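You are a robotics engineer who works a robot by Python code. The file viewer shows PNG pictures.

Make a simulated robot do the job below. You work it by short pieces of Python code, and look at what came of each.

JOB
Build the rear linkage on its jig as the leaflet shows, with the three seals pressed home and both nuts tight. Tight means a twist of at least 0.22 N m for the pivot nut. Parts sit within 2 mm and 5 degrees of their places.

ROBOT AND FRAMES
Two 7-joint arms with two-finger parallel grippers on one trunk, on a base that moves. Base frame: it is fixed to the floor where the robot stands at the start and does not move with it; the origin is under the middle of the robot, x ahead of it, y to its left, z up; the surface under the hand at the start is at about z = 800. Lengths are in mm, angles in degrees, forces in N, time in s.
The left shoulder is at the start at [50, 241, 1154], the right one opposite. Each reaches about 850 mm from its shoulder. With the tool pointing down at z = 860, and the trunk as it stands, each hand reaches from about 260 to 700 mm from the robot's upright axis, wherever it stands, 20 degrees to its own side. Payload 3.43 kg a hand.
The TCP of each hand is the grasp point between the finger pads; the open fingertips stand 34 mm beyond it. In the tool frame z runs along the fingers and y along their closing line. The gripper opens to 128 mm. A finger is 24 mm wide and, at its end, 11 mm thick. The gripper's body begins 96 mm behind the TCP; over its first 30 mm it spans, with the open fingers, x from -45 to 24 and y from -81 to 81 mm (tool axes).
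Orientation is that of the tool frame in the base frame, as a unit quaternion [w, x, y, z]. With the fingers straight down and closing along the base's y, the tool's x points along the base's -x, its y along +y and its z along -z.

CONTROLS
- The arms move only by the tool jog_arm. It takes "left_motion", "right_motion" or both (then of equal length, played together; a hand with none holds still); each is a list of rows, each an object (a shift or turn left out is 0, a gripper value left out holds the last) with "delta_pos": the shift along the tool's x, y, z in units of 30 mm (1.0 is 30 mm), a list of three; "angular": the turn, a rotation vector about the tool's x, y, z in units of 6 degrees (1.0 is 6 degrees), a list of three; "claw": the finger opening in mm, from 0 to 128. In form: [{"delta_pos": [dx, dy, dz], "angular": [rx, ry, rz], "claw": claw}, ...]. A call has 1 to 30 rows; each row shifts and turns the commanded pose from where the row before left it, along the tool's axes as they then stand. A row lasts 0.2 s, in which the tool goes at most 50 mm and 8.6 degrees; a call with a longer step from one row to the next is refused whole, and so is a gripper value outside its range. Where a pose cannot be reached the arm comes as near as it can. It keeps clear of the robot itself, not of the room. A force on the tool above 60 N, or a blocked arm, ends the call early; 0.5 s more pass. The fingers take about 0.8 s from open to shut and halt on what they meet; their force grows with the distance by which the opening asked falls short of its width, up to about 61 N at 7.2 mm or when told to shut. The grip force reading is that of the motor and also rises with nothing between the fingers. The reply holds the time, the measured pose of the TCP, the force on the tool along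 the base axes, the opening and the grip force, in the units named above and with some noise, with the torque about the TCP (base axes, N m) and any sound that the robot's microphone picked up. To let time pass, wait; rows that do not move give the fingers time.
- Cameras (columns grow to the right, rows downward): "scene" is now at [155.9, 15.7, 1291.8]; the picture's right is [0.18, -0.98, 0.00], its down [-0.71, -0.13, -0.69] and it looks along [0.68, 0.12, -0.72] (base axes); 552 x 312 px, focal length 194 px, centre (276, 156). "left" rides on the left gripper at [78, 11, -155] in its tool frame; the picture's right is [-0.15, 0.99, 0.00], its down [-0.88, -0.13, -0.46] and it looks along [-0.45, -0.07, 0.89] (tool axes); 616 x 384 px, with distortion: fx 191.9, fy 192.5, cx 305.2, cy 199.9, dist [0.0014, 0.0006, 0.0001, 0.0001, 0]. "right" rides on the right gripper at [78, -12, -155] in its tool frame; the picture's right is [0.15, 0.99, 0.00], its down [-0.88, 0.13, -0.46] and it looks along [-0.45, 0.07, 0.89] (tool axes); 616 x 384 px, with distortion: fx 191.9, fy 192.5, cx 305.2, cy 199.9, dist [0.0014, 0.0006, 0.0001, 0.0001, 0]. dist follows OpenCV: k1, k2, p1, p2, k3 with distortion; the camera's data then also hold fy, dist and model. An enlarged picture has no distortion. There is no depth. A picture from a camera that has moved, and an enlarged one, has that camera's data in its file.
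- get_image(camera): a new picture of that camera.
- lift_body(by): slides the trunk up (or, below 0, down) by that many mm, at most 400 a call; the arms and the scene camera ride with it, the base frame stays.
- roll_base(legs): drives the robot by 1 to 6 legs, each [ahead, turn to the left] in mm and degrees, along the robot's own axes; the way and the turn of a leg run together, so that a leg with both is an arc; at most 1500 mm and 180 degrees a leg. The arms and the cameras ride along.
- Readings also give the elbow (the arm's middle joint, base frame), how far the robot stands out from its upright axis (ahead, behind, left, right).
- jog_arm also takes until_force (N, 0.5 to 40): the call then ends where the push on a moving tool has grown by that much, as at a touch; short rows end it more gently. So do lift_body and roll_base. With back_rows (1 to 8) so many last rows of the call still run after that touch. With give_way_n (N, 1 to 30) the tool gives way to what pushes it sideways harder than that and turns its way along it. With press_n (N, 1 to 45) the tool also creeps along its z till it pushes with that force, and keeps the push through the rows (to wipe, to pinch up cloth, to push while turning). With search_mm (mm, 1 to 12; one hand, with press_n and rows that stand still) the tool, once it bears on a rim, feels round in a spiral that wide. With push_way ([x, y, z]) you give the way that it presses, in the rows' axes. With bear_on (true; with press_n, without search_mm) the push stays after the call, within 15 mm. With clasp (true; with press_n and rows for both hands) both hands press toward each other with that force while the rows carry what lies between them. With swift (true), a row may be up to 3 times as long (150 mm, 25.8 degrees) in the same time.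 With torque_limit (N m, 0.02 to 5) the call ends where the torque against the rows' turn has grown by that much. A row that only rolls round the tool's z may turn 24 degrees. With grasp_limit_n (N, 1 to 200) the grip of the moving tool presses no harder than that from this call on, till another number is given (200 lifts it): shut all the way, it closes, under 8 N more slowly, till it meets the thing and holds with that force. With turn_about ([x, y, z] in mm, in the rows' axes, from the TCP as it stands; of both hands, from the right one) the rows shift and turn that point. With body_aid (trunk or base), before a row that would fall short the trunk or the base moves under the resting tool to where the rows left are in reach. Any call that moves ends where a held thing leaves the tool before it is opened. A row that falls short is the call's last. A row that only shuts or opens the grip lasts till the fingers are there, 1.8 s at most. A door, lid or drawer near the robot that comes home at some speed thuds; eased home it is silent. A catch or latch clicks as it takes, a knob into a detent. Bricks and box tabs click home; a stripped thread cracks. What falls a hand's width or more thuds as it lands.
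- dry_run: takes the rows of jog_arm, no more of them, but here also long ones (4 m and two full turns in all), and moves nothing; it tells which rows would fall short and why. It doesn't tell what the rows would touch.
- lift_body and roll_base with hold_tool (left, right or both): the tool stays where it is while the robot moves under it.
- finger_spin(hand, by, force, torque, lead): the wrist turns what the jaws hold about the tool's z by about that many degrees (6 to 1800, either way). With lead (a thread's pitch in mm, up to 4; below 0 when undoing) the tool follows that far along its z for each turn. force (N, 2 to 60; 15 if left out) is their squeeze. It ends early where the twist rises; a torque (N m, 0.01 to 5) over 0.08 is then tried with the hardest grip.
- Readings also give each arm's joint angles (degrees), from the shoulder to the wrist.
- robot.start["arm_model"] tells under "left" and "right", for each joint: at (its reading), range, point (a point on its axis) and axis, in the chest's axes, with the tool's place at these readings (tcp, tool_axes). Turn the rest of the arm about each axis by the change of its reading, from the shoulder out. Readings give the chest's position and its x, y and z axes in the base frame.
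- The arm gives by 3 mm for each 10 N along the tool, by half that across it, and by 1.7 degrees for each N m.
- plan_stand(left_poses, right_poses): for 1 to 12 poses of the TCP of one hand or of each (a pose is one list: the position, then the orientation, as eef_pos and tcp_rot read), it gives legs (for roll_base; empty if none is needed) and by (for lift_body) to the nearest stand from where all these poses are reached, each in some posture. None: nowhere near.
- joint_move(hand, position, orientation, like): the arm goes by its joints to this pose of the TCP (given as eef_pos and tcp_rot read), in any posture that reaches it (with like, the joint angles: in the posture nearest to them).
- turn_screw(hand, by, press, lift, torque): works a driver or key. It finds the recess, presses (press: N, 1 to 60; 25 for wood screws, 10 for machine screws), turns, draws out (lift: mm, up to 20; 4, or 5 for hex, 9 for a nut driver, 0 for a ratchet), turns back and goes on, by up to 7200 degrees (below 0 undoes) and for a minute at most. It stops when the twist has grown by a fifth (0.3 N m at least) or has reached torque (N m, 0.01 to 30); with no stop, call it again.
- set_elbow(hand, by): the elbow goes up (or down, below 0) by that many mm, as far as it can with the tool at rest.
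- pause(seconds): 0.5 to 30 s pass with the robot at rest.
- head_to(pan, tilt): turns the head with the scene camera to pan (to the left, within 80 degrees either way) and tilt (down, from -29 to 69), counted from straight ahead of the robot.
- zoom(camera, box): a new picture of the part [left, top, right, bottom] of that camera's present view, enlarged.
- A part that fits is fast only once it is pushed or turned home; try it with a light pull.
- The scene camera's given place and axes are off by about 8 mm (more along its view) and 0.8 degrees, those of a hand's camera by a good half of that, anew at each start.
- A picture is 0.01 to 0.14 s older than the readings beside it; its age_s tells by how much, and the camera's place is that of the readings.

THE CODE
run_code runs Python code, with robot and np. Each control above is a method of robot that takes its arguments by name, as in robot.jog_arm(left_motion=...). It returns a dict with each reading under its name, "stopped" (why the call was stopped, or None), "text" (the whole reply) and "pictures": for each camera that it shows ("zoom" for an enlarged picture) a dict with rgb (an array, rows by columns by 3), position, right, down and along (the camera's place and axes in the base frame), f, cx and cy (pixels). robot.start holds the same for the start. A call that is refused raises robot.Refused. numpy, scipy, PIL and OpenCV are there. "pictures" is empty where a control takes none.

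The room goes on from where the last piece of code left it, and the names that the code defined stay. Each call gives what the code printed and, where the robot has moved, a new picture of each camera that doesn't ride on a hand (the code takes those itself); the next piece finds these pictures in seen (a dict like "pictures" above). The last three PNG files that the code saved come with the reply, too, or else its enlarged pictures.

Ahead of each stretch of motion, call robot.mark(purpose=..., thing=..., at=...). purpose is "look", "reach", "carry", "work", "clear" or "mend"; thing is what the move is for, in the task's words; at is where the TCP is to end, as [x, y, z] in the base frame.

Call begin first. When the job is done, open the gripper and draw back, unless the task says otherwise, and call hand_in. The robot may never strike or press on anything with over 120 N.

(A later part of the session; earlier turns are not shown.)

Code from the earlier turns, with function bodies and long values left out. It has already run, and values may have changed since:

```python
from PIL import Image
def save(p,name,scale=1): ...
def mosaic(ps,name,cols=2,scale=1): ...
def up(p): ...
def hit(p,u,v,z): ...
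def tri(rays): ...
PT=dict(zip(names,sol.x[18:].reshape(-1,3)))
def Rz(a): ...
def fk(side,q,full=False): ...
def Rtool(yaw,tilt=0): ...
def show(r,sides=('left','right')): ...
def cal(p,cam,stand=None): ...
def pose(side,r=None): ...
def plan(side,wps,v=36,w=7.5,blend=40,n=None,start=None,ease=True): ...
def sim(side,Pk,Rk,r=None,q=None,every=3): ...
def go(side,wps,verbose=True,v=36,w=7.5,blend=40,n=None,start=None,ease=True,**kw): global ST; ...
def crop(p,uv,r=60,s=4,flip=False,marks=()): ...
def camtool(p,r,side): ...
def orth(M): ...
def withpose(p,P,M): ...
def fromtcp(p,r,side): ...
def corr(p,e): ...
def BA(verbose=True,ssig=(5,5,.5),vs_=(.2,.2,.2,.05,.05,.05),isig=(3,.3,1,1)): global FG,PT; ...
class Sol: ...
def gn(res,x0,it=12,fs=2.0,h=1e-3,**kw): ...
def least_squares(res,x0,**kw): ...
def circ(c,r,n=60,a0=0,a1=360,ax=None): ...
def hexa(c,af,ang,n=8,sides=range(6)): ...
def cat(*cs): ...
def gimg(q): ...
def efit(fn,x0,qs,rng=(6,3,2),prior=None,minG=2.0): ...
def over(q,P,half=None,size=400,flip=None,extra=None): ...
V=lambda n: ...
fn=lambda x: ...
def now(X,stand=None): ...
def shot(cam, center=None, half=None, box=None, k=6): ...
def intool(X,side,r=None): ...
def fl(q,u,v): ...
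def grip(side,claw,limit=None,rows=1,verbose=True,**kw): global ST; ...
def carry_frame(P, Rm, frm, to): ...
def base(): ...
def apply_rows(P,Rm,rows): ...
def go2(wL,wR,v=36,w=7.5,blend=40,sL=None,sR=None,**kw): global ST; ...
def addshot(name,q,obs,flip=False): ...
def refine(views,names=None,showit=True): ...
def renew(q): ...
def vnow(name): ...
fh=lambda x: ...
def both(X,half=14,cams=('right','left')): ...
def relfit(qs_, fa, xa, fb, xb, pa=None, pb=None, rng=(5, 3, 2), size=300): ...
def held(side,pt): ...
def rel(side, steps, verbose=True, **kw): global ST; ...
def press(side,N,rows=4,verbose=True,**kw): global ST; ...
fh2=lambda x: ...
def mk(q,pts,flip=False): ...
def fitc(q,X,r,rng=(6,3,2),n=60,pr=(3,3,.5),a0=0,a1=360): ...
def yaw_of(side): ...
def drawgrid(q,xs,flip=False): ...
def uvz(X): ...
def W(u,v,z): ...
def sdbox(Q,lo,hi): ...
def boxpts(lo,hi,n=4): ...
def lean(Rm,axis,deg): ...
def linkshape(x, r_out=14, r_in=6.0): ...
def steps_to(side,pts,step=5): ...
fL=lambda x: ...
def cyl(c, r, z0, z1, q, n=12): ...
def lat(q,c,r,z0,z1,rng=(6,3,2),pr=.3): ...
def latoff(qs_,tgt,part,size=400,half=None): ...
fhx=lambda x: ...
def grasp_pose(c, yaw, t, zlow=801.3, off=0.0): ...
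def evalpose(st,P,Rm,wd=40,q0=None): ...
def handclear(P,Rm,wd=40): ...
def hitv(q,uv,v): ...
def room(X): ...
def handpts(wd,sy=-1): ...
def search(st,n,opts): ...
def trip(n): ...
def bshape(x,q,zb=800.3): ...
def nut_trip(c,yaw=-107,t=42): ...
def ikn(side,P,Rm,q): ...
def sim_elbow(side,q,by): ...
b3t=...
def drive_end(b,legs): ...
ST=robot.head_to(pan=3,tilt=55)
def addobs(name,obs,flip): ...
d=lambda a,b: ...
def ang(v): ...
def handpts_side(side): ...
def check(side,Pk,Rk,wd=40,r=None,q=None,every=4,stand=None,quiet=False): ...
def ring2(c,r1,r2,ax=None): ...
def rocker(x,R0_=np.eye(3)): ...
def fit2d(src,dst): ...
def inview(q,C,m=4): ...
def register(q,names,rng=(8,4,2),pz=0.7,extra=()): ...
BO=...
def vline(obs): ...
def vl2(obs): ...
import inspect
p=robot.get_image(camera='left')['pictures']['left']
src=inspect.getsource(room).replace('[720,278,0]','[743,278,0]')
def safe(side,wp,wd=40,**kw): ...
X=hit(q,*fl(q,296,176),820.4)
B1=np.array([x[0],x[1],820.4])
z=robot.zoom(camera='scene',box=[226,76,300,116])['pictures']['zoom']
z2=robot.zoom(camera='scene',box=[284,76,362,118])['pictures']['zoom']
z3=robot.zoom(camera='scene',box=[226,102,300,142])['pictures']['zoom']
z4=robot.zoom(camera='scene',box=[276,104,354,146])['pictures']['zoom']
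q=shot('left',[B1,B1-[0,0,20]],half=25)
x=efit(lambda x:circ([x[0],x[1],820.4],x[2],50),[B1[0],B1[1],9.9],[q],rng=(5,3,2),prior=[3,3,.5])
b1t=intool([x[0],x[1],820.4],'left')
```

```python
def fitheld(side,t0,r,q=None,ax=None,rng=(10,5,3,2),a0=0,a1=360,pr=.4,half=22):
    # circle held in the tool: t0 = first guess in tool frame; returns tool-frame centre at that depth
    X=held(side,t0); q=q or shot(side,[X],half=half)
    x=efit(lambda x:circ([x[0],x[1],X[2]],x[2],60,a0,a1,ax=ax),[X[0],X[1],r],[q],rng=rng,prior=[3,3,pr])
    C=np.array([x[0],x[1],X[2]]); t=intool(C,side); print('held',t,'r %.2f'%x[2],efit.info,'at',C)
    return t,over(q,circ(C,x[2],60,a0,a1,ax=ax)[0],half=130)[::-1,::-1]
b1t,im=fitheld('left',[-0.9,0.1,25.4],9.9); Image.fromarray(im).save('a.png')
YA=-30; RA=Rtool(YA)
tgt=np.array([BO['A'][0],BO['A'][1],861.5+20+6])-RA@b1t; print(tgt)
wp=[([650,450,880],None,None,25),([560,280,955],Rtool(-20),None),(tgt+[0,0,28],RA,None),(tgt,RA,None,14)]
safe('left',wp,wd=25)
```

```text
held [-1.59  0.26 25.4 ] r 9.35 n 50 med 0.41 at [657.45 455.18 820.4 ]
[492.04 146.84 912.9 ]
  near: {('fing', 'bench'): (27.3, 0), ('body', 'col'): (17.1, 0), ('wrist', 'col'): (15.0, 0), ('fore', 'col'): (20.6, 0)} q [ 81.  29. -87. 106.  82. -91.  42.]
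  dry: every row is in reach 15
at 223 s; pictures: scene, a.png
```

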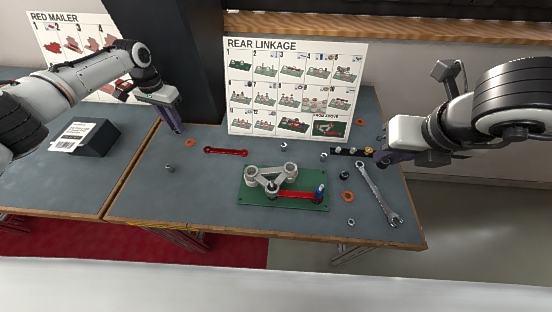

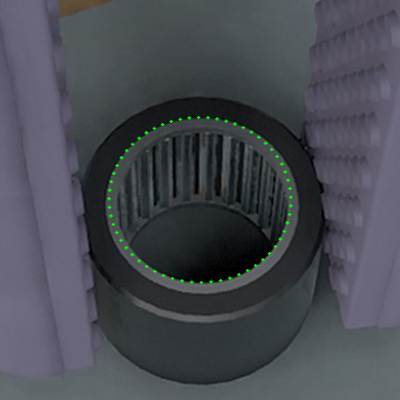

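```python
q=shot('left',[B1,B1-[0,0,20]],half=25)
X=held('left',[-1,0,25.4])
x=efit(lambda x:bshape([x[0],x[1],820.4,x[2],x[3]],q),[X[0],X[1],12.7,9.9],[q],rng=(6,4,3,2),prior=[3,3,.1,.1]); print(x,efit.info)
b1t=intool([x[0],x[1],820.4],'left'); print(b1t)
im0=over(q,bshape([x[0],x[1],820.4,x[2],x[3]],q)[0],half=130)[::-1,::-1]
tgt=np.array([BO['A'][0],BO['A'][1],861.5+20+6])-RA@b1t
wp=[([650,450,880],None,None,25),([560,280,955],Rtool(-20),None),(tgt+[0,0,28],RA,None),(tgt,RA,None,14)]
robot.mark(purpose='carry',thing='bearing',at=tgt.round(1).tolist())
go('left',wp)
Bt=held('left',b1t); print(Bt)
qL=shot('left',[Bt,BO['A']],half=25); qR=shot('right',[Bt,BO['A']]); qS=shot('scene',[Bt,BO['A']])
P=cat(circ(Bt,12.7),circ(Bt-[0,0,20],12.7))[0]; E=cat(circ(BO['A'],18.9),circ(BO['A'],14))[0]
mosaic([im0,over(qL,P,extra=E,half=170)[::-1,::-1],over(qR,P,extra=E,half=90),over(qS,P,extra=E,half=90)],'a.png',2)
Image.fromarray(up(qL)).save('b.png')
```

```text
[656.71 455.2   12.59   9.89] n 119 med 0.25
[-0.86  0.16 25.4 ]
t 226.2 stopped: None base [86.9, 25.3, 5.0] chest z 1186.4
  left [491.1 146.2 911. ] yaw -30.2 z-axis [-0.001, 0.002, -1.0] F [-1.3, -0.6, -0.9] T [0.01, 0.02, -0.03] w 24.8 g 17.9 elb [382.2, 427.1, 1149.0] q [81.9, 29.0, -87.9, 106.4, 82.7, -90.4, 42.3]
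  >> ["left joints allow a turn about the tool's z of: [210.0, -130.0]", 'stops so far: 2']
   err [-1.62 -0.36 -1.9 ] [ 0.14  0.08 -0.16]
[491.88 145.97 885.6 ]
at 226 s; pictures: scene, a.png, b.png
```

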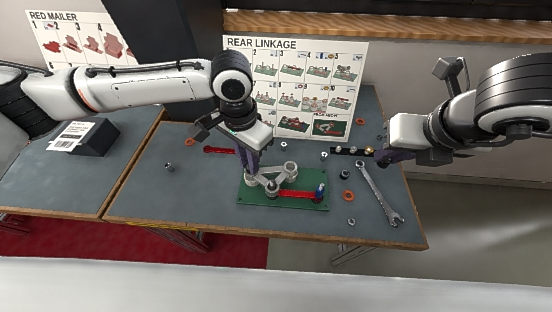

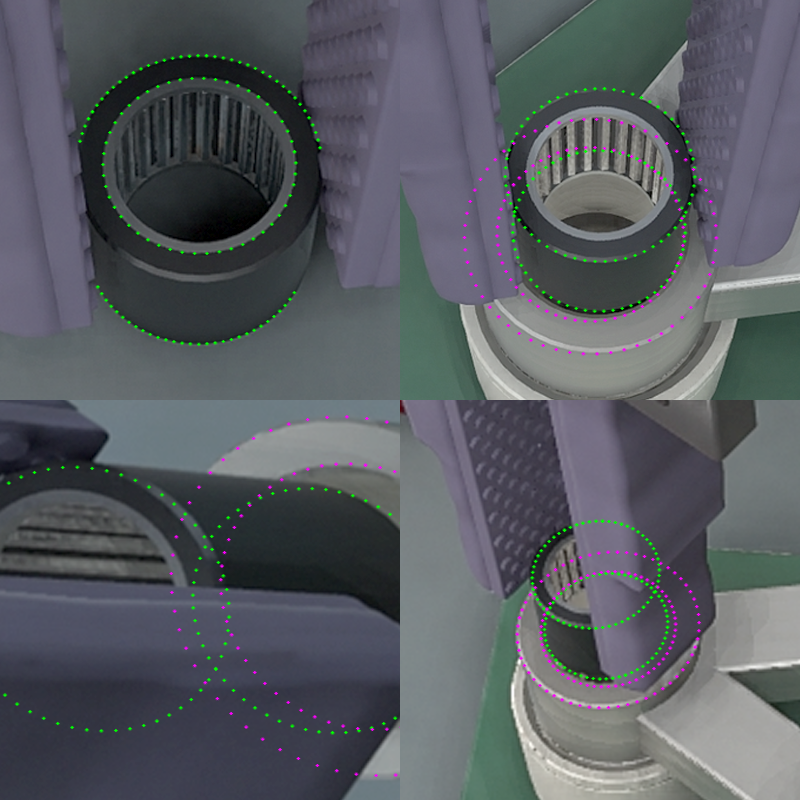

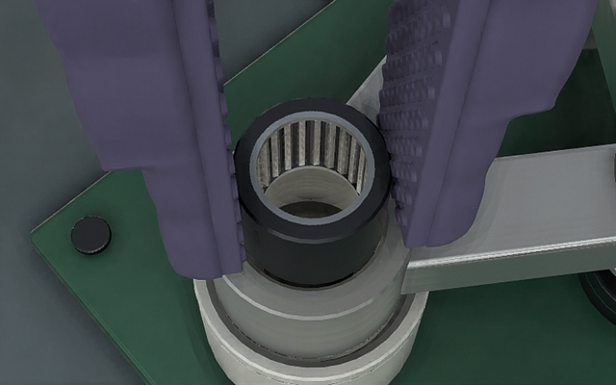

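```python
def az(q,X): d=q['position'][:2]-np.array(X[:2]); return np.degrees(np.arctan2(d[1],d[0]))
def arcs(q,X,spec,rng=(10,6,3,2),pz=None,prior=3):
    # spec: list of (dz,r,a0,a1) arcs counted from the direction to the camera; fits x,y (and z if pz)
    a=az(q,X)
    fn=lambda x:cat(*[circ([x[0],x[1],(x[2] if pz else X[2])+dz],r,max(8,int(abs(a1-a0)/5)),a+a0,a+a1) for dz,r,a0,a1 in spec])
    x=efit(fn,list(X[:3]) if pz else list(X[:2]),[q],rng=rng,prior=[prior,prior,pz] if pz else [prior,prior])
    C=np.array([x[0],x[1],x[2] if pz else X[2]]); print(q['cam'],'az %.0f'%a,C,efit.info); return C,fn(x)[0]
def view(q,P,E=None,half=None,size=500):
    im=over(q,P,extra=E,half=half,size=size); return im if q['cam']=='scene' else im[::-1,::-1]
A0=np.r_[hit(qL,*fl(qL,305,316),861.5)]; print(A0, np.linalg.norm(A0[:2]-BO['A'][:2]))
ca,Pa=arcs(qL,[492.2,146.3,861.5],[(0,18.3,-45,75)],rng=(5,3,2))
cb,Pb=arcs(qL,Bt,[(0,9.9,-180,180),(0,12.6,130,230)],rng=(5,3,2))
ca2,Pa2=arcs(qS,BO['A'],[(0,18.3,-100,20)],rng=(5,3,2))
cb2,Pb2=arcs(qS,Bt,[(0,9.9,-120,-10),(0,12.6,-110,-10)],rng=(5,3,2))
mosaic([view(qL,Pb,Pa,150,600),view(qS,Pb2,Pa2,100,600)],'a.png')
print(cb-ca,cb2-ca2)
```

```text
[479.42 157.38 861.5 ] 17.96650038117757
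left az 140 [492.77 145.83 861.5 ] n 23 med 0.23
left az 140 [491.92 145.96 885.6 ] n 89 med 0.21
scene az -159 [494.08 146.97 861.67] n 22 med 0.38
scene az -159 [492.26 146.53 885.6 ] n 42 med 0.25
[-0.85  0.13 24.1 ] [-1.81 -0.44 23.92]
at 226 s; pictures: a.png
```

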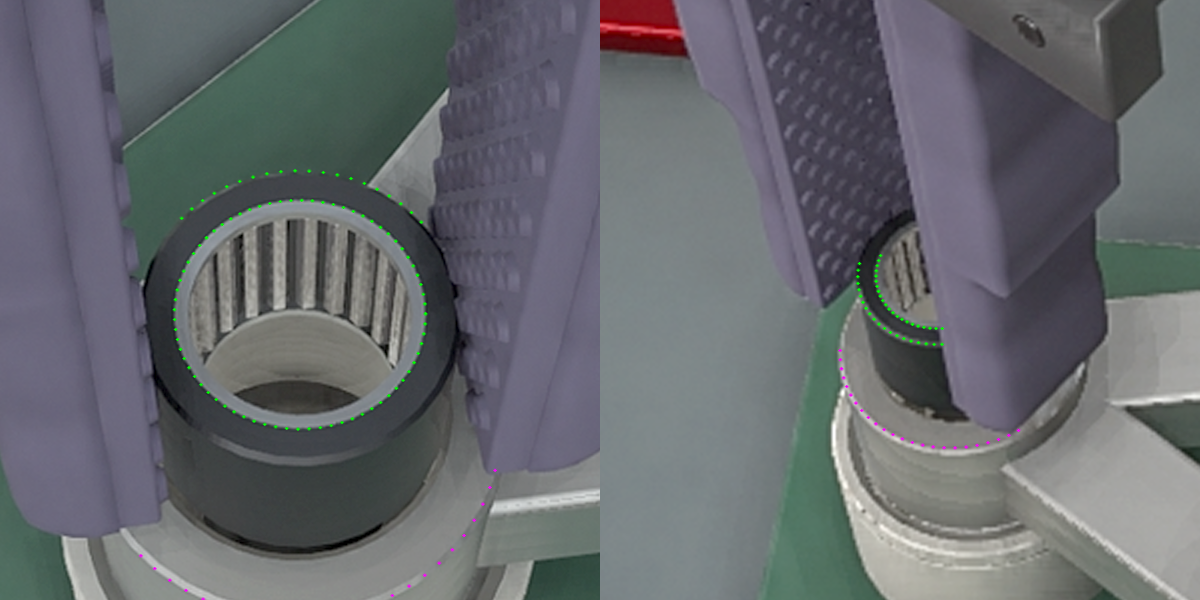

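```python
robot.mark(purpose='carry',thing='bearing',at=[492.2,146.3,897])
rel('left',[(1.1,0.1,-2),(0,0,-3),(0,0,-3),(0,0,-3),(0,0,-3)],until_force=6)
Bt=held('left',b1t)
qL=shot('left',[Bt,BO['A']],half=25); qS=shot('scene',[Bt,BO['A']])
mosaic([up(qL),qS],'a.png')
```

```text
t 227.7 stopped: None base [86.9, 25.3, 5.0] chest z 1186.4
  left [491.2 147.4 896.1] yaw -30.2 z-axis [0.0, 0.0, -1.0] F [0.2, 0.0, -0.2] T [0.03, -0.04, 0.01] w 24.8 g 18.1 elb [381.0, 427.0, 1141.3] q [80.6, 28.8, -88.7, 106.0, 81.1, -89.2, 42.1]
  >> ["left joints allow a turn about the tool's z of: [210.0, -130.0]", 'stops so far: 2']
   moved [  0.1   1.2 -14.9]
at 228 s; pictures: scene, a.png
```

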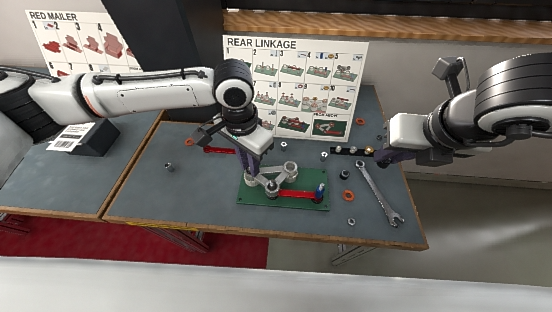

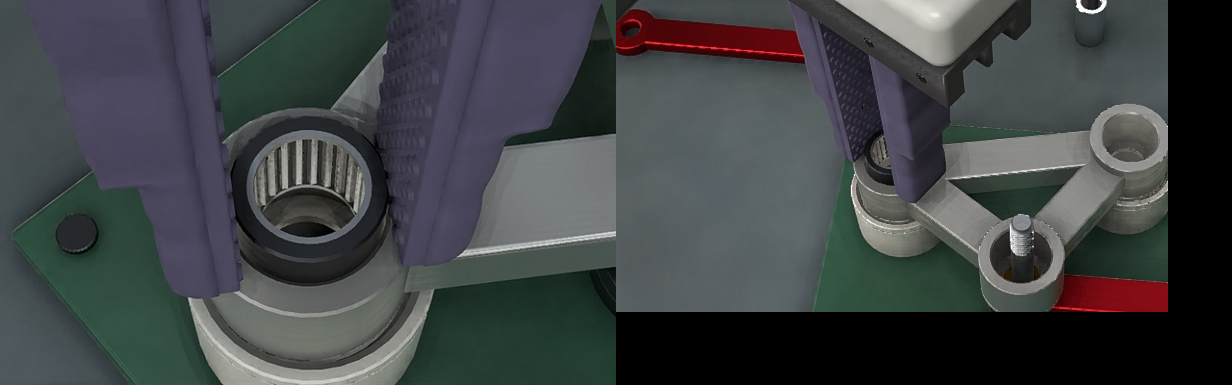

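```python
robot.mark(purpose='clear',thing='bearing',at=[491.2,147.4,896.1])
grip('left',35)
qL=shot('left',[Bt,BO['A']],half=25); qS=shot('scene',[Bt,BO['A']])
mosaic([up(qL),qS],'a.png')
```

```text
t 228.3 stopped: None base [86.9, 25.3, 5.0] chest z 1186.4
  left [491.1 147.5 896. ] yaw -30.2 z-axis [0.0, 0.0, -1.0] F [0.2, -0.7, 0.0] T [-0.02, 0.0, 0.01] w 35.0 g 0.0 elb [383.6, 425.3, 1142.1] q [80.5, 28.9, -88.7, 106.0, 81.1, -89.1, 42.2]
  >> ["left joints allow a turn about the tool's z of: [210.0, -130.0]", 'stops so far: 2']
at 228 s; pictures: scene, a.png
```

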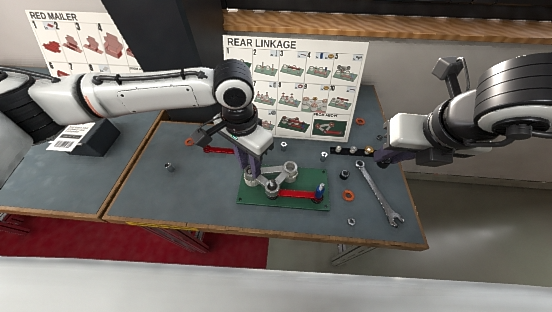

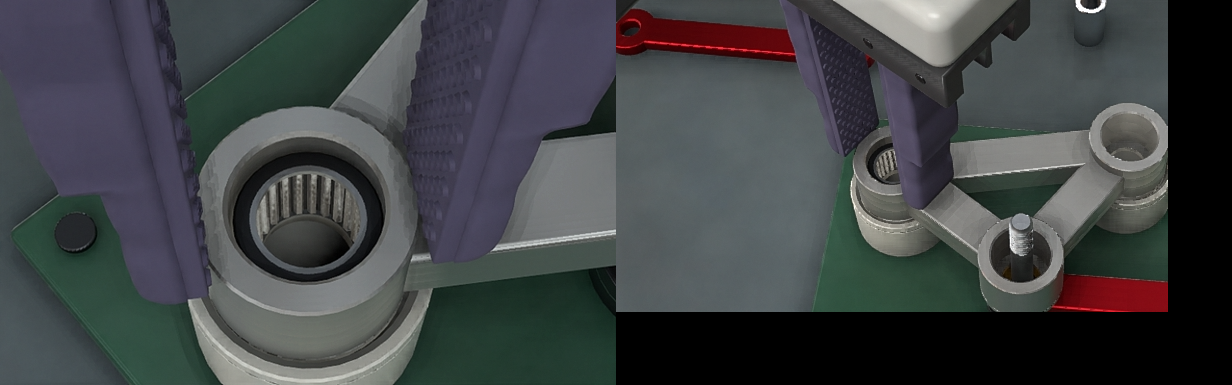

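```python
X=hit(qL,*fl(qL,307,207),861.5)
a=az(qL,X)
fn=lambda x:cat(circ([x[0],x[1],861.5],x[2],24,a-50,a+60),circ([x[0],x[1],861.5],x[3],60),circ([x[0],x[1],x[4]],9.9,60),circ([x[0],x[1],861.5],x[5],20,a+140,a+220))
x=efit(fn,[X[0],X[1],18.3,13.8,857,18.9],[qL],rng=(8,5,3,2),prior=[3,3,1,1,3,1]); print(x,efit.info)
Image.fromarray(view(qL,fn(x)[0],half=140,size=600)).save('a.png')
RC=Rtool(180,22)
tR=np.array([BO['C'][0],BO['C'][1],861.5+20+6])-RC@np.array(b3t); print(tR)
wR=[(tR+[0,-25,45],RC,None),(tR+[0,0,22],RC,None),(tR,RC,None,14)]
wL=[([491.5,150,930],None,None,20),([495,385,915],RA,None),([495.8,405.8,885],RA,None),([495.8,405.8,857],RA,None,14)]
safe('left',wL,wd=35); safe('right',wR,wd=25)
```

```text
[492.48 147.07  18.71  13.   856.69  18.83] n 161 med 0.46
[516.63  40.27 912.5 ]
  near: {('fing', 'bench'): (27.0, 12)} q [ 76.  65. -89. 102.  81. -80.   4.]
  dry: every row is in reach 13
  near: {('body', 'otherhand'): (-8.0, 8), ('fing', 'otherhand'): (3.0, 7), ('body', 'otherarm'): (16.3, 6), ('cam', 'otherhand'): (16.9, 7), ('wrist', 'otherhand'): (8.2, 9), ('fore', 'otherhand'): (11.3, 9), ('cam', 'otherarm'): (29.6, 7), ('wrist', 'otherarm'): (22.6, 9), ('fore', 'otherarm'): (27.9, 8)} q [  90.   17. -100.  112. -116.   85.  104.]
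  dry: every row is in reach 10
at 228 s; pictures: scene, a.png
```

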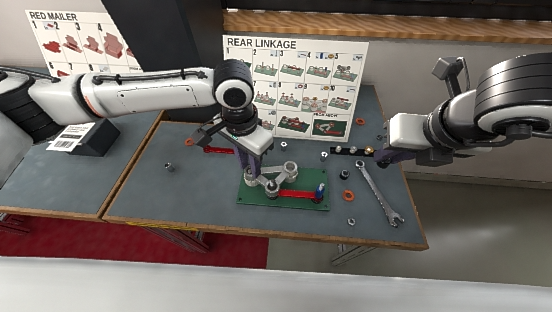

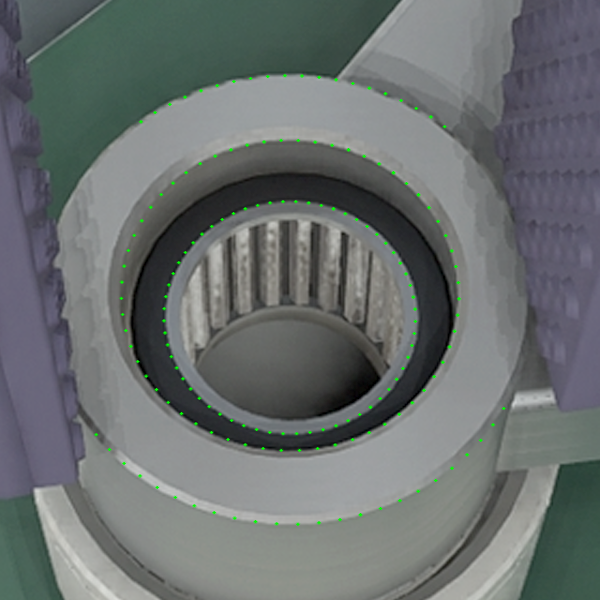

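```python
def armpts(side,Pk,Rk,wd):
    r=ST; q=np.array(r[side+'_joint angles']); C=np.array(r['chest position']); A=np.array(r['chest axes']).T; HP=np.vstack(list(handpts(wd,handpts_side(side)).values())); t=np.linspace(0,1,12)[:,None]; out=[]
    for p,Rm in zip(Pk,Rk):
        q,e=ikn(side,A.T@(p-C),A.T@Rm,q); J=fk(side,q,True)[2]@A.T+C
        X=np.vstack([HP@Rm.T+p,J[3]+(J[5]-J[3])*t]); rad=np.r_[np.full(len(HP),5.),np.full(12,48.)]; out.append((X,rad))
    return out
def gap2(wL,wR,wl=40,wr=40,v=36,w=7.5,blend=40):
    n=max(len(plan('left',wL,v,w,blend)[0]),len(plan('right',wR,v,w,blend)[0]))
    a=plan('left',wL,v,w,blend,n); b=plan('right',wR,v,w,blend,n)
    L=armpts('left',a[1],a[2],wl); R_=armpts('right',b[1],b[2],wr)
    g=[round(float((np.linalg.norm(l[0][:,None]-r[0][None],axis=2)-l[1][:,None]-r[1][None]).min())) for l,r in zip(L,R_)]
    d=robot.dry_run(left_motion=a[0][:30],right_motion=b[0][:30])['text']; print('gaps',g,d); return min(g),d=='every row is in reach'
g,ok=gap2(wL,wR,35,25)
if g>40 and ok:
    robot.mark(purpose='carry',thing='bearing',at=tR.round(1).tolist())
    go2(wL,wR)
    Bt=held('right',b3t); print(Bt)
    qR=shot('right',[Bt,BO['C']],half=25); qS=shot('scene',[Bt,BO['C']]); qL=shot('left',[Bt,BO['C']])
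    P=cat(circ(Bt,12.7),circ(Bt-[0,0,20],12.7))[0]; E=cat(circ(BO['C'],18.9),circ(BO['C'],14))[0]
    mosaic([view(qR,P,E,170),view(qL,P,E,90),view(qS,P,E,90)],'a.png',3)
```

```text
gaps [169, 148, 154, 164, 174, 184, 194, 204, 216, 222, 223, 223, 223] every row is in reach
t 231.3 stopped: None base [86.9, 25.3, 5.0] chest z 1194.0
  left [496.6 404.6 859.2] yaw -30.2 z-axis [-0.002, 0.001, -1.0] F [0.5, -0.2, 0.6] T [-0.01, 0.03, 0.04] w 35.0 g 0.2 elb [243.7, 553.3, 1151.2] q [74.8, 63.8, -88.9, 101.7, 80.7, -79.2, 3.7]
  right [517.1  40.5 911.8] yaw 179.9 z-axis [0.377, 0.002, -0.926] F [-0.1, -0.8, 0.1] T [0.03, -0.02, -0.01] w 24.5 g 23.4 elb [462.9, -253.2, 1183.4] q [89.0, 16.7, -101.0, 112.1, -117.0, 84.6, 103.9]
  >> ["left joints allow a turn about the tool's z of: [170.0, -170.0]", "right joints allow a turn about the tool's z of: [90.0, -280.0]", 'stops so far: 2']
   err left [ 0.8 -1.2  2.2] [ 0.03  0.11 -0.16]
   err right [ 0.47  0.23 -0.7 ] [ 0.13 -0.15 -0.09]
[521.26  39.98 886.81]
at 231 s; pictures: scene, a.png
```

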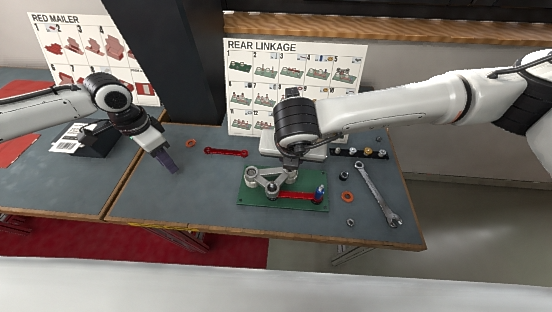

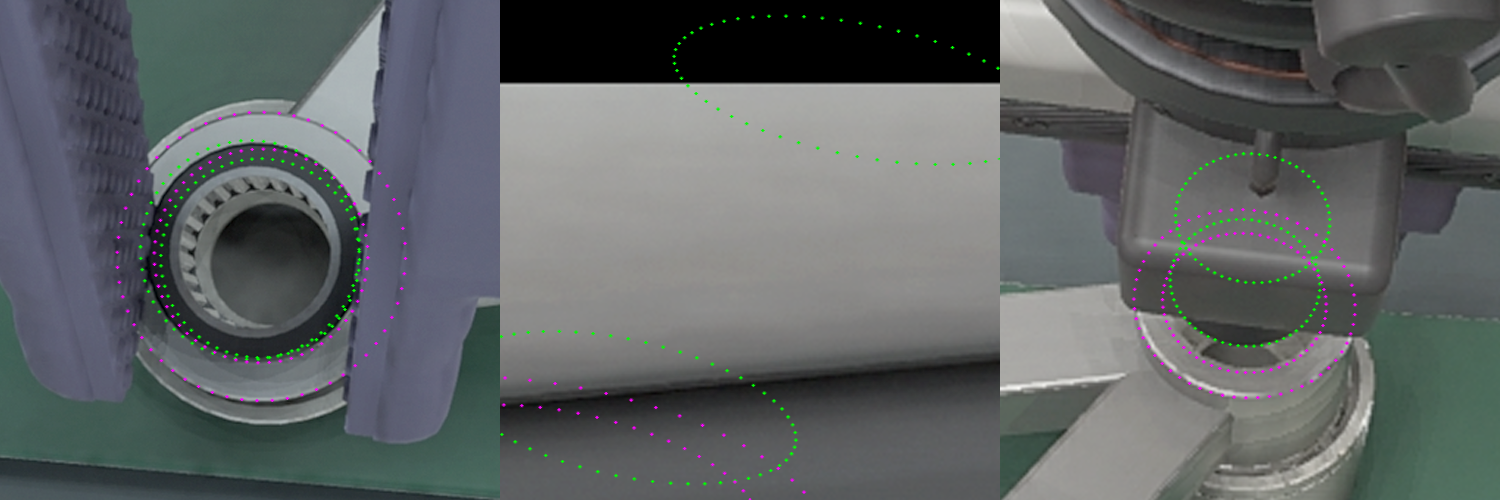

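```python
def arcw(q,X,spec,rng=(10,6,3,2),pz=None,prior=3):
    # as arcs, angles in the base frame
    fn=lambda x:cat(*[circ([x[0],x[1],(x[2] if pz else X[2])+dz],r,max(8,int(abs(a1-a0)/5)),a0,a1) for dz,r,a0,a1 in spec])
    x=efit(fn,list(X[:3]) if pz else list(X[:2]),[q],rng=rng,prior=[prior,prior,pz] if pz else [prior,prior])
    C=np.array([x[0],x[1],x[2] if pz else X[2]]); print(q['cam'],C,efit.info); return C,fn(x)[0]
ca,Pa=arcw(qR,BO['C'],[(0,18.85,-40,40),(0,18.85,140,220)],rng=(4,3,2))
cb,Pb=arcw(qR,Bt+[0,.3,0],[(0,9.9,0,360),(0,12.6,-50,50),(0,12.6,130,230)],rng=(5,3,2))
print(cb-ca)
SL1=np.array([495.8,405.8,830.3])
q1=shot('left',[SL1,SL1-[0,0,30]],half=22)
mosaic([view(qR,Pb,Pa,150,600),view(q1,circ(SL1,8.3)[0],circ(SL1-[0,0,30],8.3)[0],150,600)],'a.png')
```

```text
right [520.91  39.9  861.29] n 32 med 0.26
right [521.44  40.66 886.81] n 112 med 0.25
[ 0.52  0.76 25.51]
at 231 s; pictures: a.png
```

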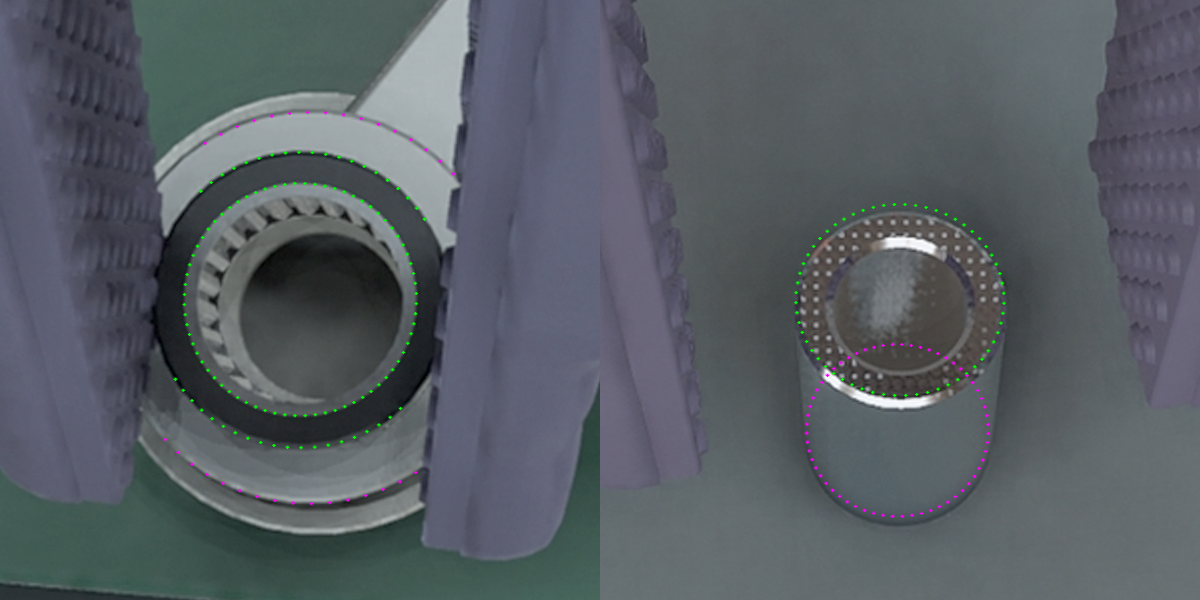

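```python
def rows_of(side,steps):
    Rm=pose(side)[1]; rows=[]
    for s in steps:
        row=dict(delta_pos=(Rm.T@np.array(s[:3],float)/30).tolist())
        if len(s)>3 and s[3]:
            row['angular']=(Rm.T@np.array([0,0,s[3]/6])).tolist(); Rm=Rz(s[3]).as_matrix()@Rm
        if len(s)>4 and s[4] is not None: row['claw']=s[4]
        rows.append(row)
    return rows
def rel2(sL,sR,**kw):
    global ST
    n=max(len(sL),len(sR)); sL=list(sL)+[(0,0,0)]*(n-len(sL)); sR=list(sR)+[(0,0,0)]*(n-len(sR))
    p0={s:pose(s)[0] for s in ('left','right')}
    ST=robot.jog_arm(left_motion=rows_of('left',sL),right_motion=rows_of('right',sR),**kw); show(ST)
    print('   moved',[(s,pose(s)[0]-p0[s]) for s in p0]); return ST
robot.mark(purpose='carry',thing='bearing',at=[516.6,39.8,898.5])
rel2([(-0.5,0.5,-1),(-0.4,0.4,-1),(0,0,-1)],[(-0.5,-0.7,-2),(0,0,-3),(0,0,-3),(0,0,-3),(0,0,-2.3)],until_force=6)
Bt=held('right',b3t); print(Bt)
qR=shot('right',[Bt,BO['C']],half=25); qS=shot('scene',[Bt,BO['C']])
mosaic([up(qR),qS],'a.png')
```

```text
t 232.7 stopped: None base [86.9, 25.3, 5.0] chest z 1194.0
  left [497.  404.1 856.5] yaw -30.2 z-axis [0.001, 0.002, -1.0] F [-0.2, 0.3, -0.4] T [0.02, 0.0, -0.02] w 35.0 g 0.1 elb [243.7, 553.3, 1151.2] q [74.5, 63.9, -89.0, 101.5, 80.6, -78.8, 3.6]
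  right [515.5  39.7 899.6] yaw 179.9 z-axis [0.377, 0.002, -0.926] F [-0.6, 0.4, 3.1] T [-0.06, 0.03, 0.03] w 24.5 g 22.8 elb [463.5, -253.9, 1179.9] q [87.6, 16.5, -102.2, 111.6, -118.8, 83.8, 104.3]
  >> ["left joints allow a turn about the tool's z of: [170.0, -170.0]", "right joints allow a turn about the tool's z of: [100.0, -290.0]", 'stops so far: 2']
   moved [('left', array([ 0.4, -0.5, -2.7])), ('right', array([ -1.6,  -0.8, -12.2]))]
[519.66  39.18 874.61]
at 233 s; pictures: scene, a.png
```

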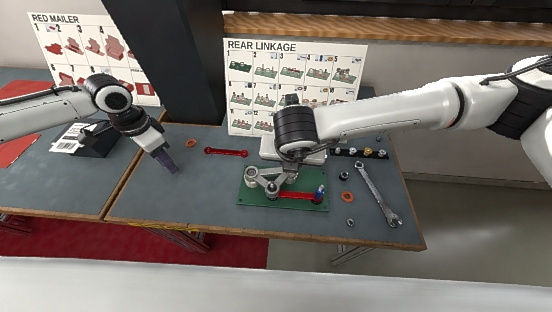

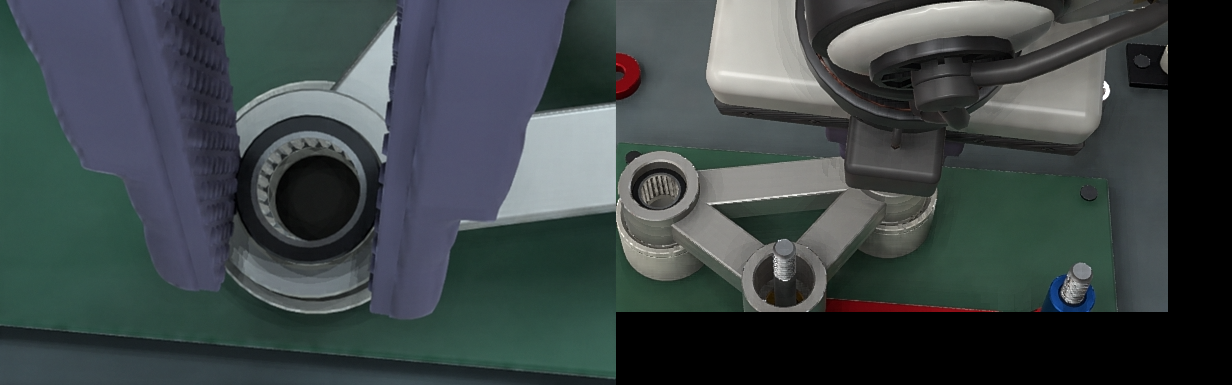

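```python
robot.mark(purpose='clear',thing='bearing',at=[515.5,39.7,899.6])
ST=robot.jog_arm(left_motion=[dict(claw=0)],right_motion=[dict(claw=36)],grasp_limit_n=20); show(ST)
qR=shot('right',[Bt,BO['C']],half=25); q1=shot('left',[SL1,SL1-[0,0,30]],half=22)
mosaic([up(qR),up(q1)],'a.png')
```

```text
t 234.7 stopped: None base [86.9, 25.3, 5.0] chest z 1194.0
  left [497.  405.1 856. ] yaw -30.1 z-axis [0.002, 0.001, -1.0] F [0.3, 0.0, -0.1] T [0.01, 0.01, -0.02] w 15.6 g 16.8 elb [243.3, 553.4, 1154.8] q [74.5, 64.0, -88.9, 101.8, 80.5, -78.8, 3.6]
  right [515.4  39.8 899.6] yaw 179.9 z-axis [0.379, -0.0, -0.925] F [-0.1, 0.3, 4.4] T [-0.04, 0.03, 0.03] w 35.7 g 0.2 elb [466.9, -251.6, 1178.9] q [87.6, 16.4, -102.2, 111.6, -118.9, 83.9, 104.4]
  >> ["left joints allow a turn about the tool's z of: [170.0, -170.0]", "right joints allow a turn about the tool's z of: [100.0, -290.0]", 'stops so far: 2']
at 235 s; pictures: scene, a.png
```

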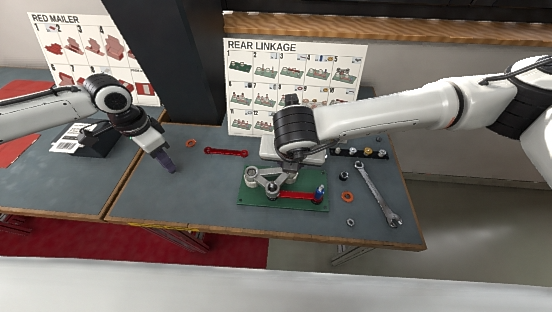

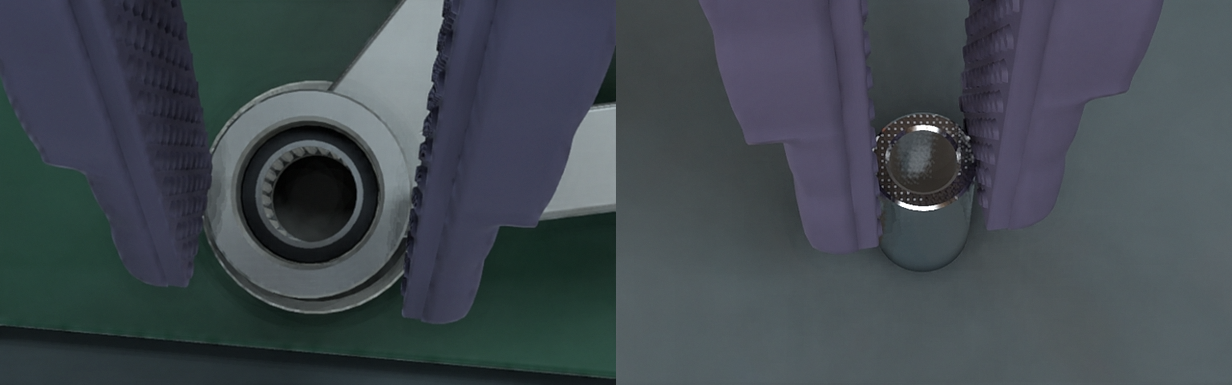

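```python
print([ (j['range']) for j in robot.start['arm_model']['right']['joints']] if 'joints' in robot.start['arm_model']['right'] else robot.start['arm_model']['right'].keys())
X=hit(q1,*fl(q1,308,161),830.3)
c,P=arcs(q1,X,[(0,8.2,130,230),(0,8.2,-50,50),(0,5.6,-180,180),(-29.6,8.2,-60,60)],rng=(5,3,2)); s1t=intool(c,'left'); print(s1t)
Image.fromarray(view(q1,P,half=120)).save('a.png')
for yaw,t in [(180,0),(180,10),(210,0),(150,0),(180,22)]:
    Rm=Rtool(yaw,t); print(yaw,t)
    def T(x,y,z): return np.array([x,y,z])-Rm@np.array([0,0,25.])
    wp=[([515,38,935],None,None),(T(547,-110,880),Rm,None),(T(547,-127,820),Rm,None),(T(540,-120,900),Rm,None),(T(454,81,925),Rm,None),(T(454,81,870),Rm,None)]
    rows,Pk,Rk=plan('right',wp); check('right',Pk,Rk,wd=30,quiet=True); print(robot.dry_run(right_motion=rows[:30])['text'])
```

```text
dict_keys(['at', 'range', 'point', 'axis', 'slides', 'tcp', 'tool_axes'])
left az 140 [495.53 406.36 830.3 ] n 128 med 0.38
[ 1.94  0.29 25.7 ]
180 0
  near: {} q [ 87.  10. -98. 101. -95.  82.  96.]
every row is in reach
180 10
  near: {('fing', 'bench'): (29.6, 6)} q [  88.    9. -100.  108. -105.   83.  106.]
every row is in reach
210 0
  near: {} q [  89.   10. -100.  101.  -93.   80.   66.]
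every row is in reach
150 0
  near: {} q [ 85.  10. -96. 101. -96.  84. 126.]
every row is in reach
180 22
  near: {('fing', 'bench'): (27.8, 6)} q [  87.    6. -103.  115. -119.   89.  118.]
every row is in reach
at 235 s; pictures: scene, a.png
```

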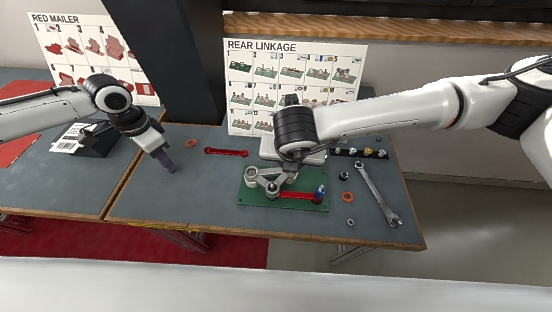

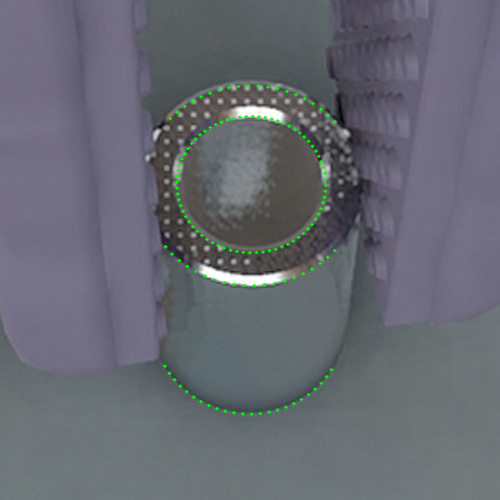

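```python
RV=Rtool(180,0)
wp=[([514,38,930],None,42,20),([546.8,-105,905],RV,None),([546.8,-126.7,880],RV,None),([546.8,-126.7,846.5],RV,None,14)]
if safe('right',wp,wd=42):
    robot.mark(purpose='reach',thing='bearing',at=[546.8,-126.7,846.5])
    go('right',wp)
    B2=np.array([546.8,-126.7,820.4]); q=shot('right',[B2,B2-[0,0,20]],half=25)
    x=efit(lambda x:bshape([x[0],x[1],820.4,x[2],x[3]],q),[B2[0],B2[1],12.7,9.9],[q],rng=(10,6,3,2),prior=[3,3,.1,.1]); print(x,efit.info, intool([x[0],x[1],820.4],'right'))
    qS=shot('scene',[BO['A'],BO['B'],BO['C']])
    mosaic([view(q,bshape([x[0],x[1],820.4,x[2],x[3]],q)[0],half=150),qS],'a.png')
```

```text
near: {('fing', 'bench'): (16.5, 10)} q [  83.   43. -101.  102.  -99.   76.   66.]
  dry: every row is in reach 11
t 237.2 stopped: None base [86.9, 25.3, 5.0] chest z 1193.7
  right [ 548.2 -125.5  843.5] yaw 179.9 z-axis [-0.01, -0.006, -1.0] F [-0.2, 0.0, 0.5] T [0.0, -0.03, 0.0] w 41.5 g 0.1 elb [411.9, -383.7, 1157.6] q [82.0, 42.0, -100.3, 101.0, -98.6, 76.3, 65.3]
  >> ["right joints allow a turn about the tool's z of: [110.0, -230.0]", 'stops so far: 2']
   err [ 1.4  1.2 -3. ] [-0.34  0.57 -0.11]
[ 547.67 -126.39   12.26    8.65] n 120 med 0.48 [-0.3   0.76 23.11]
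at 237 s; pictures: scene, a.png
```

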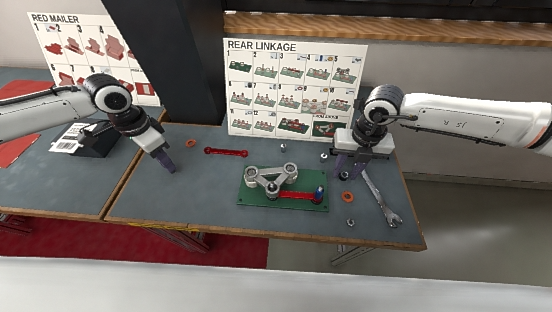

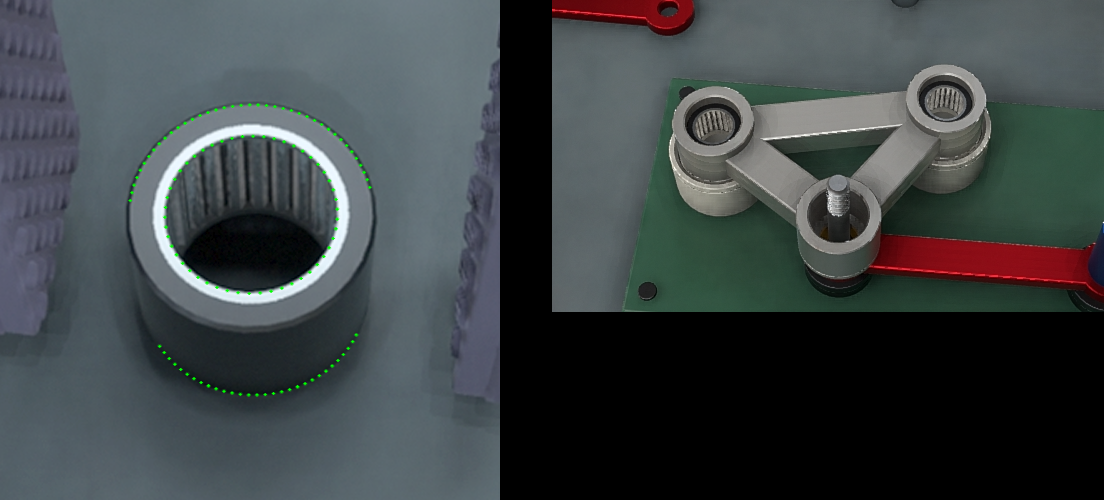

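```python
grip('right',0,22)
q=shot('right',[B2,B2-[0,0,20]],half=25); X=held('right',[-0.3,0,23.1])
c,P=arcs(q,[X[0],X[1],820.4],[(0,9.9,-180,180),(0,8.5,-180,180),(-19.7,12.6,-50,50)],rng=(4,3,2)); b2t=intool(c,'right'); print(b2t)
b2ax=pose('right')[1].T@np.array([0,0,1.]); print(b2ax)
im0=view(q,P,half=150)
tR=np.array([453.8,81,892+20+7])-RV@b2t; print(tR)
wp=[([545,-122,900],None,None,25),([475,35,958],RV,None),(tR+[0,0,10],RV,None),(tR,RV,None,14)]
if safe('right',wp,wd=25):
    robot.mark(purpose='carry',thing='bearing',at=tR.round(1).tolist())
    go('right',wp)
    Bt=held('right',b2t); print(Bt)
    qR=shot('right',[Bt,BO['B']],half=25); qS=shot('scene',[Bt,BO['B']])
    P=cat(circ(Bt,12.7),circ(Bt-[0,0,20],12.7))[0]; E=cat(circ(BO['B'],18.9),circ(BO['B'],14),circ(PT['boltL'],3.8))[0]
    mosaic([im0,view(qR,P,E,200),view(qS,P,E,120)],'a.png',3)
```

```text
t 239.1 stopped: None base [86.9, 25.3, 5.0] chest z 1193.7
  right [ 547.6 -125.2  845.8] yaw 180.0 z-axis [-0.01, -0.004, -1.0] F [0.7, -0.5, 0.3] T [-0.01, 0.01, 0.03] w 24.8 g 18.3 elb [410.6, -382.0, 1153.9] q [82.0, 42.1, -100.2, 101.3, -98.7, 76.3, 65.5]
  >> ["right joints allow a turn about the tool's z of: [110.0, -230.0]", 'stops so far: 2']
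right az 11 [ 546.58 -125.28  820.4 ] n 161 med 0.69
[-0.77 -0.02 25.41]
[-0.01  0.   -1.  ]
[454.57  80.98 944.41]
  near: {('fing', 'bench'): (27.4, 0)} q [ 91.  10. -93. 102. -90.  87.  96.]
  dry: every row is in reach 11
t 241.8 stopped: None base [86.9, 25.3, 5.0] chest z 1194.5
  right [454.5  78.4 942.4] yaw -179.9 z-axis [0.006, 0.008, -1.0] F [-0.1, 0.0, -0.8] T [0.02, -0.03, 0.03] w 24.8 g 18.1 elb [465.8, -223.5, 1196.0] q [90.7, 11.0, -93.2, 102.7, -90.3, 86.5, 96.4]
  >> ["right joints allow a turn about the tool's z of: [70.0, -260.0]", 'stops so far: 2']
   err [-0.07 -2.58 -2.01] [ 0.46 -0.34  0.11]
[453.88  78.63 916.99]
at 242 s; pictures: scene, a.png
```

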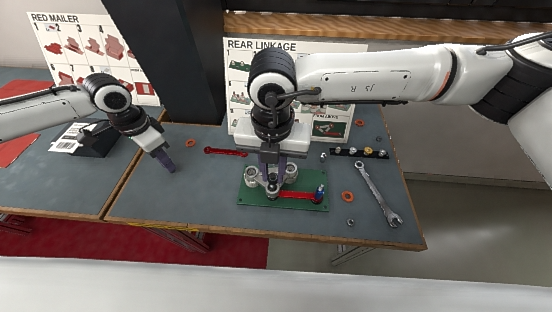

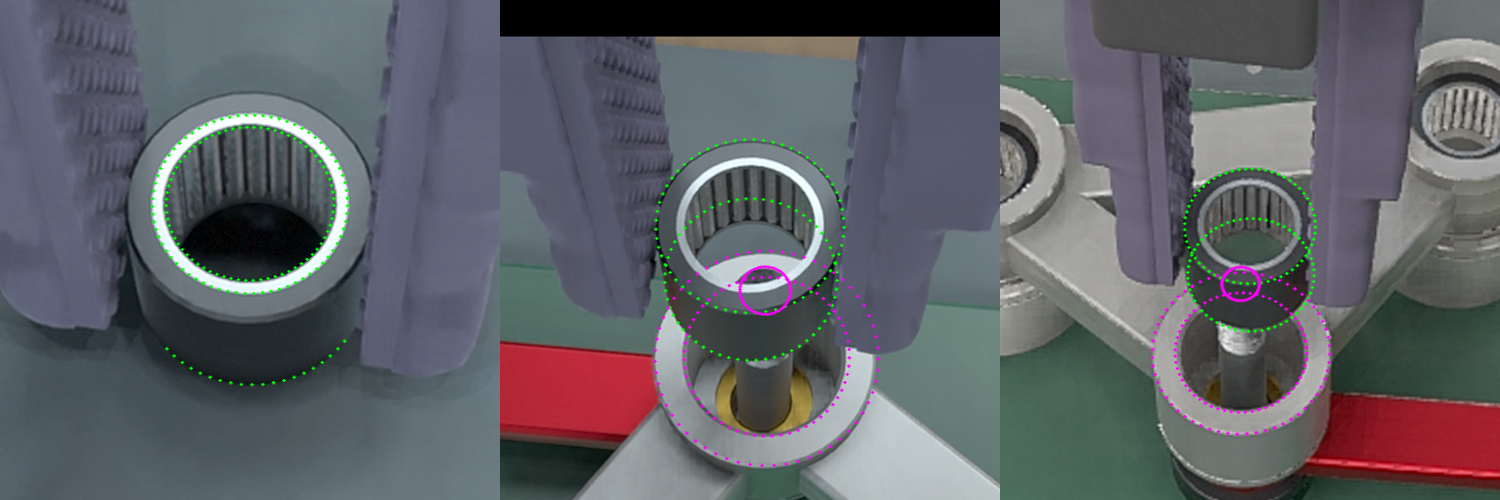

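```python
def duo(qs_,tgt,tspec,part,pspec,rng=(5,3,2),half=None,name='a.png'):
    rays=[];ims=[]
    for q in qs_:
        ca,Pa=arcs(q,tgt,tspec,rng=rng); cb,Pb=arcs(q,part,pspec,rng=rng)
        d=cb-q['position']; d/=np.linalg.norm(d); rays.append((cb-ca,d)); print('   part-target',cb-ca)
        ims.append(view(q,Pb,Pa,half and (half if q['cam']!='scene' else half*0.6)))
    mosaic(ims,name,len(ims))
    if len(rays)>1: X,e=tri(rays); print('offset',X,e); return X
    return rays[0][0]
o=duo([qR,qS],BO['B'],[(0,18.8,-100,100),(0,13.1,-90,90)],Bt,[(0,9.9,-180,180),(0,12.6,130,230)],half=200)
```

```text
right az 8 [454.55  81.13 861.53] n 70 med 0.61
right az 10 [453.89  78.61 916.99] n 89 med 0.13
   part-target [-0.65 -2.53 55.45]
scene az -170 [453.32  80.83 861.53] n 76 med 0.25
scene az -171 [454.05  78.79 916.99] n 92 med 0.41
   part-target [ 0.74 -2.03 55.45]
offset [-0.05 -2.29 56.93] [0.12945850442213808, 0.12945850442213822]
at 242 s; pictures: a.png
```

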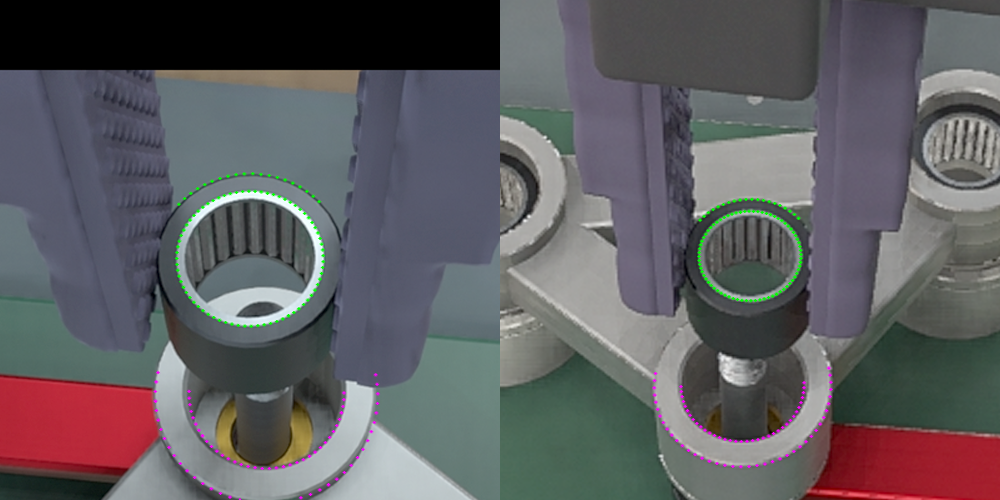

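```python
robot.mark(purpose='carry',thing='bearing',at=[454.5,81,896.5])
rel('right',[(0,0.3,-3)]+[(0,0,-5)]*7+[(0,0,-4),(0,0,-3),(0,0,-3)],until_force=6)
Bt=held('right',b2t); print(Bt)
qR=shot('right',[Bt,BO['B']],half=25); qS=shot('scene',[Bt,BO['B']])
mosaic([up(qR),qS],'a.png')
```

```text
t 244.4 stopped: None base [86.9, 25.3, 5.0] chest z 1194.6
  right [453.5  79.1 895.8] yaw 180.0 z-axis [0.006, 0.004, -1.0] F [-0.6, 0.3, 2.6] T [-0.07, -0.05, 0.01] w 24.8 g 17.9 elb [468.2, -218.0, 1169.6] q [86.4, 10.4, -97.2, 101.5, -95.4, 82.7, 96.5]
  >> ["right joints allow a turn about the tool's z of: [80.0, -260.0]", 'stops so far: 2']
   moved [ -1.    0.7 -46.6]
[452.88  79.23 870.39]
at 244 s; pictures: scene, a.png
```

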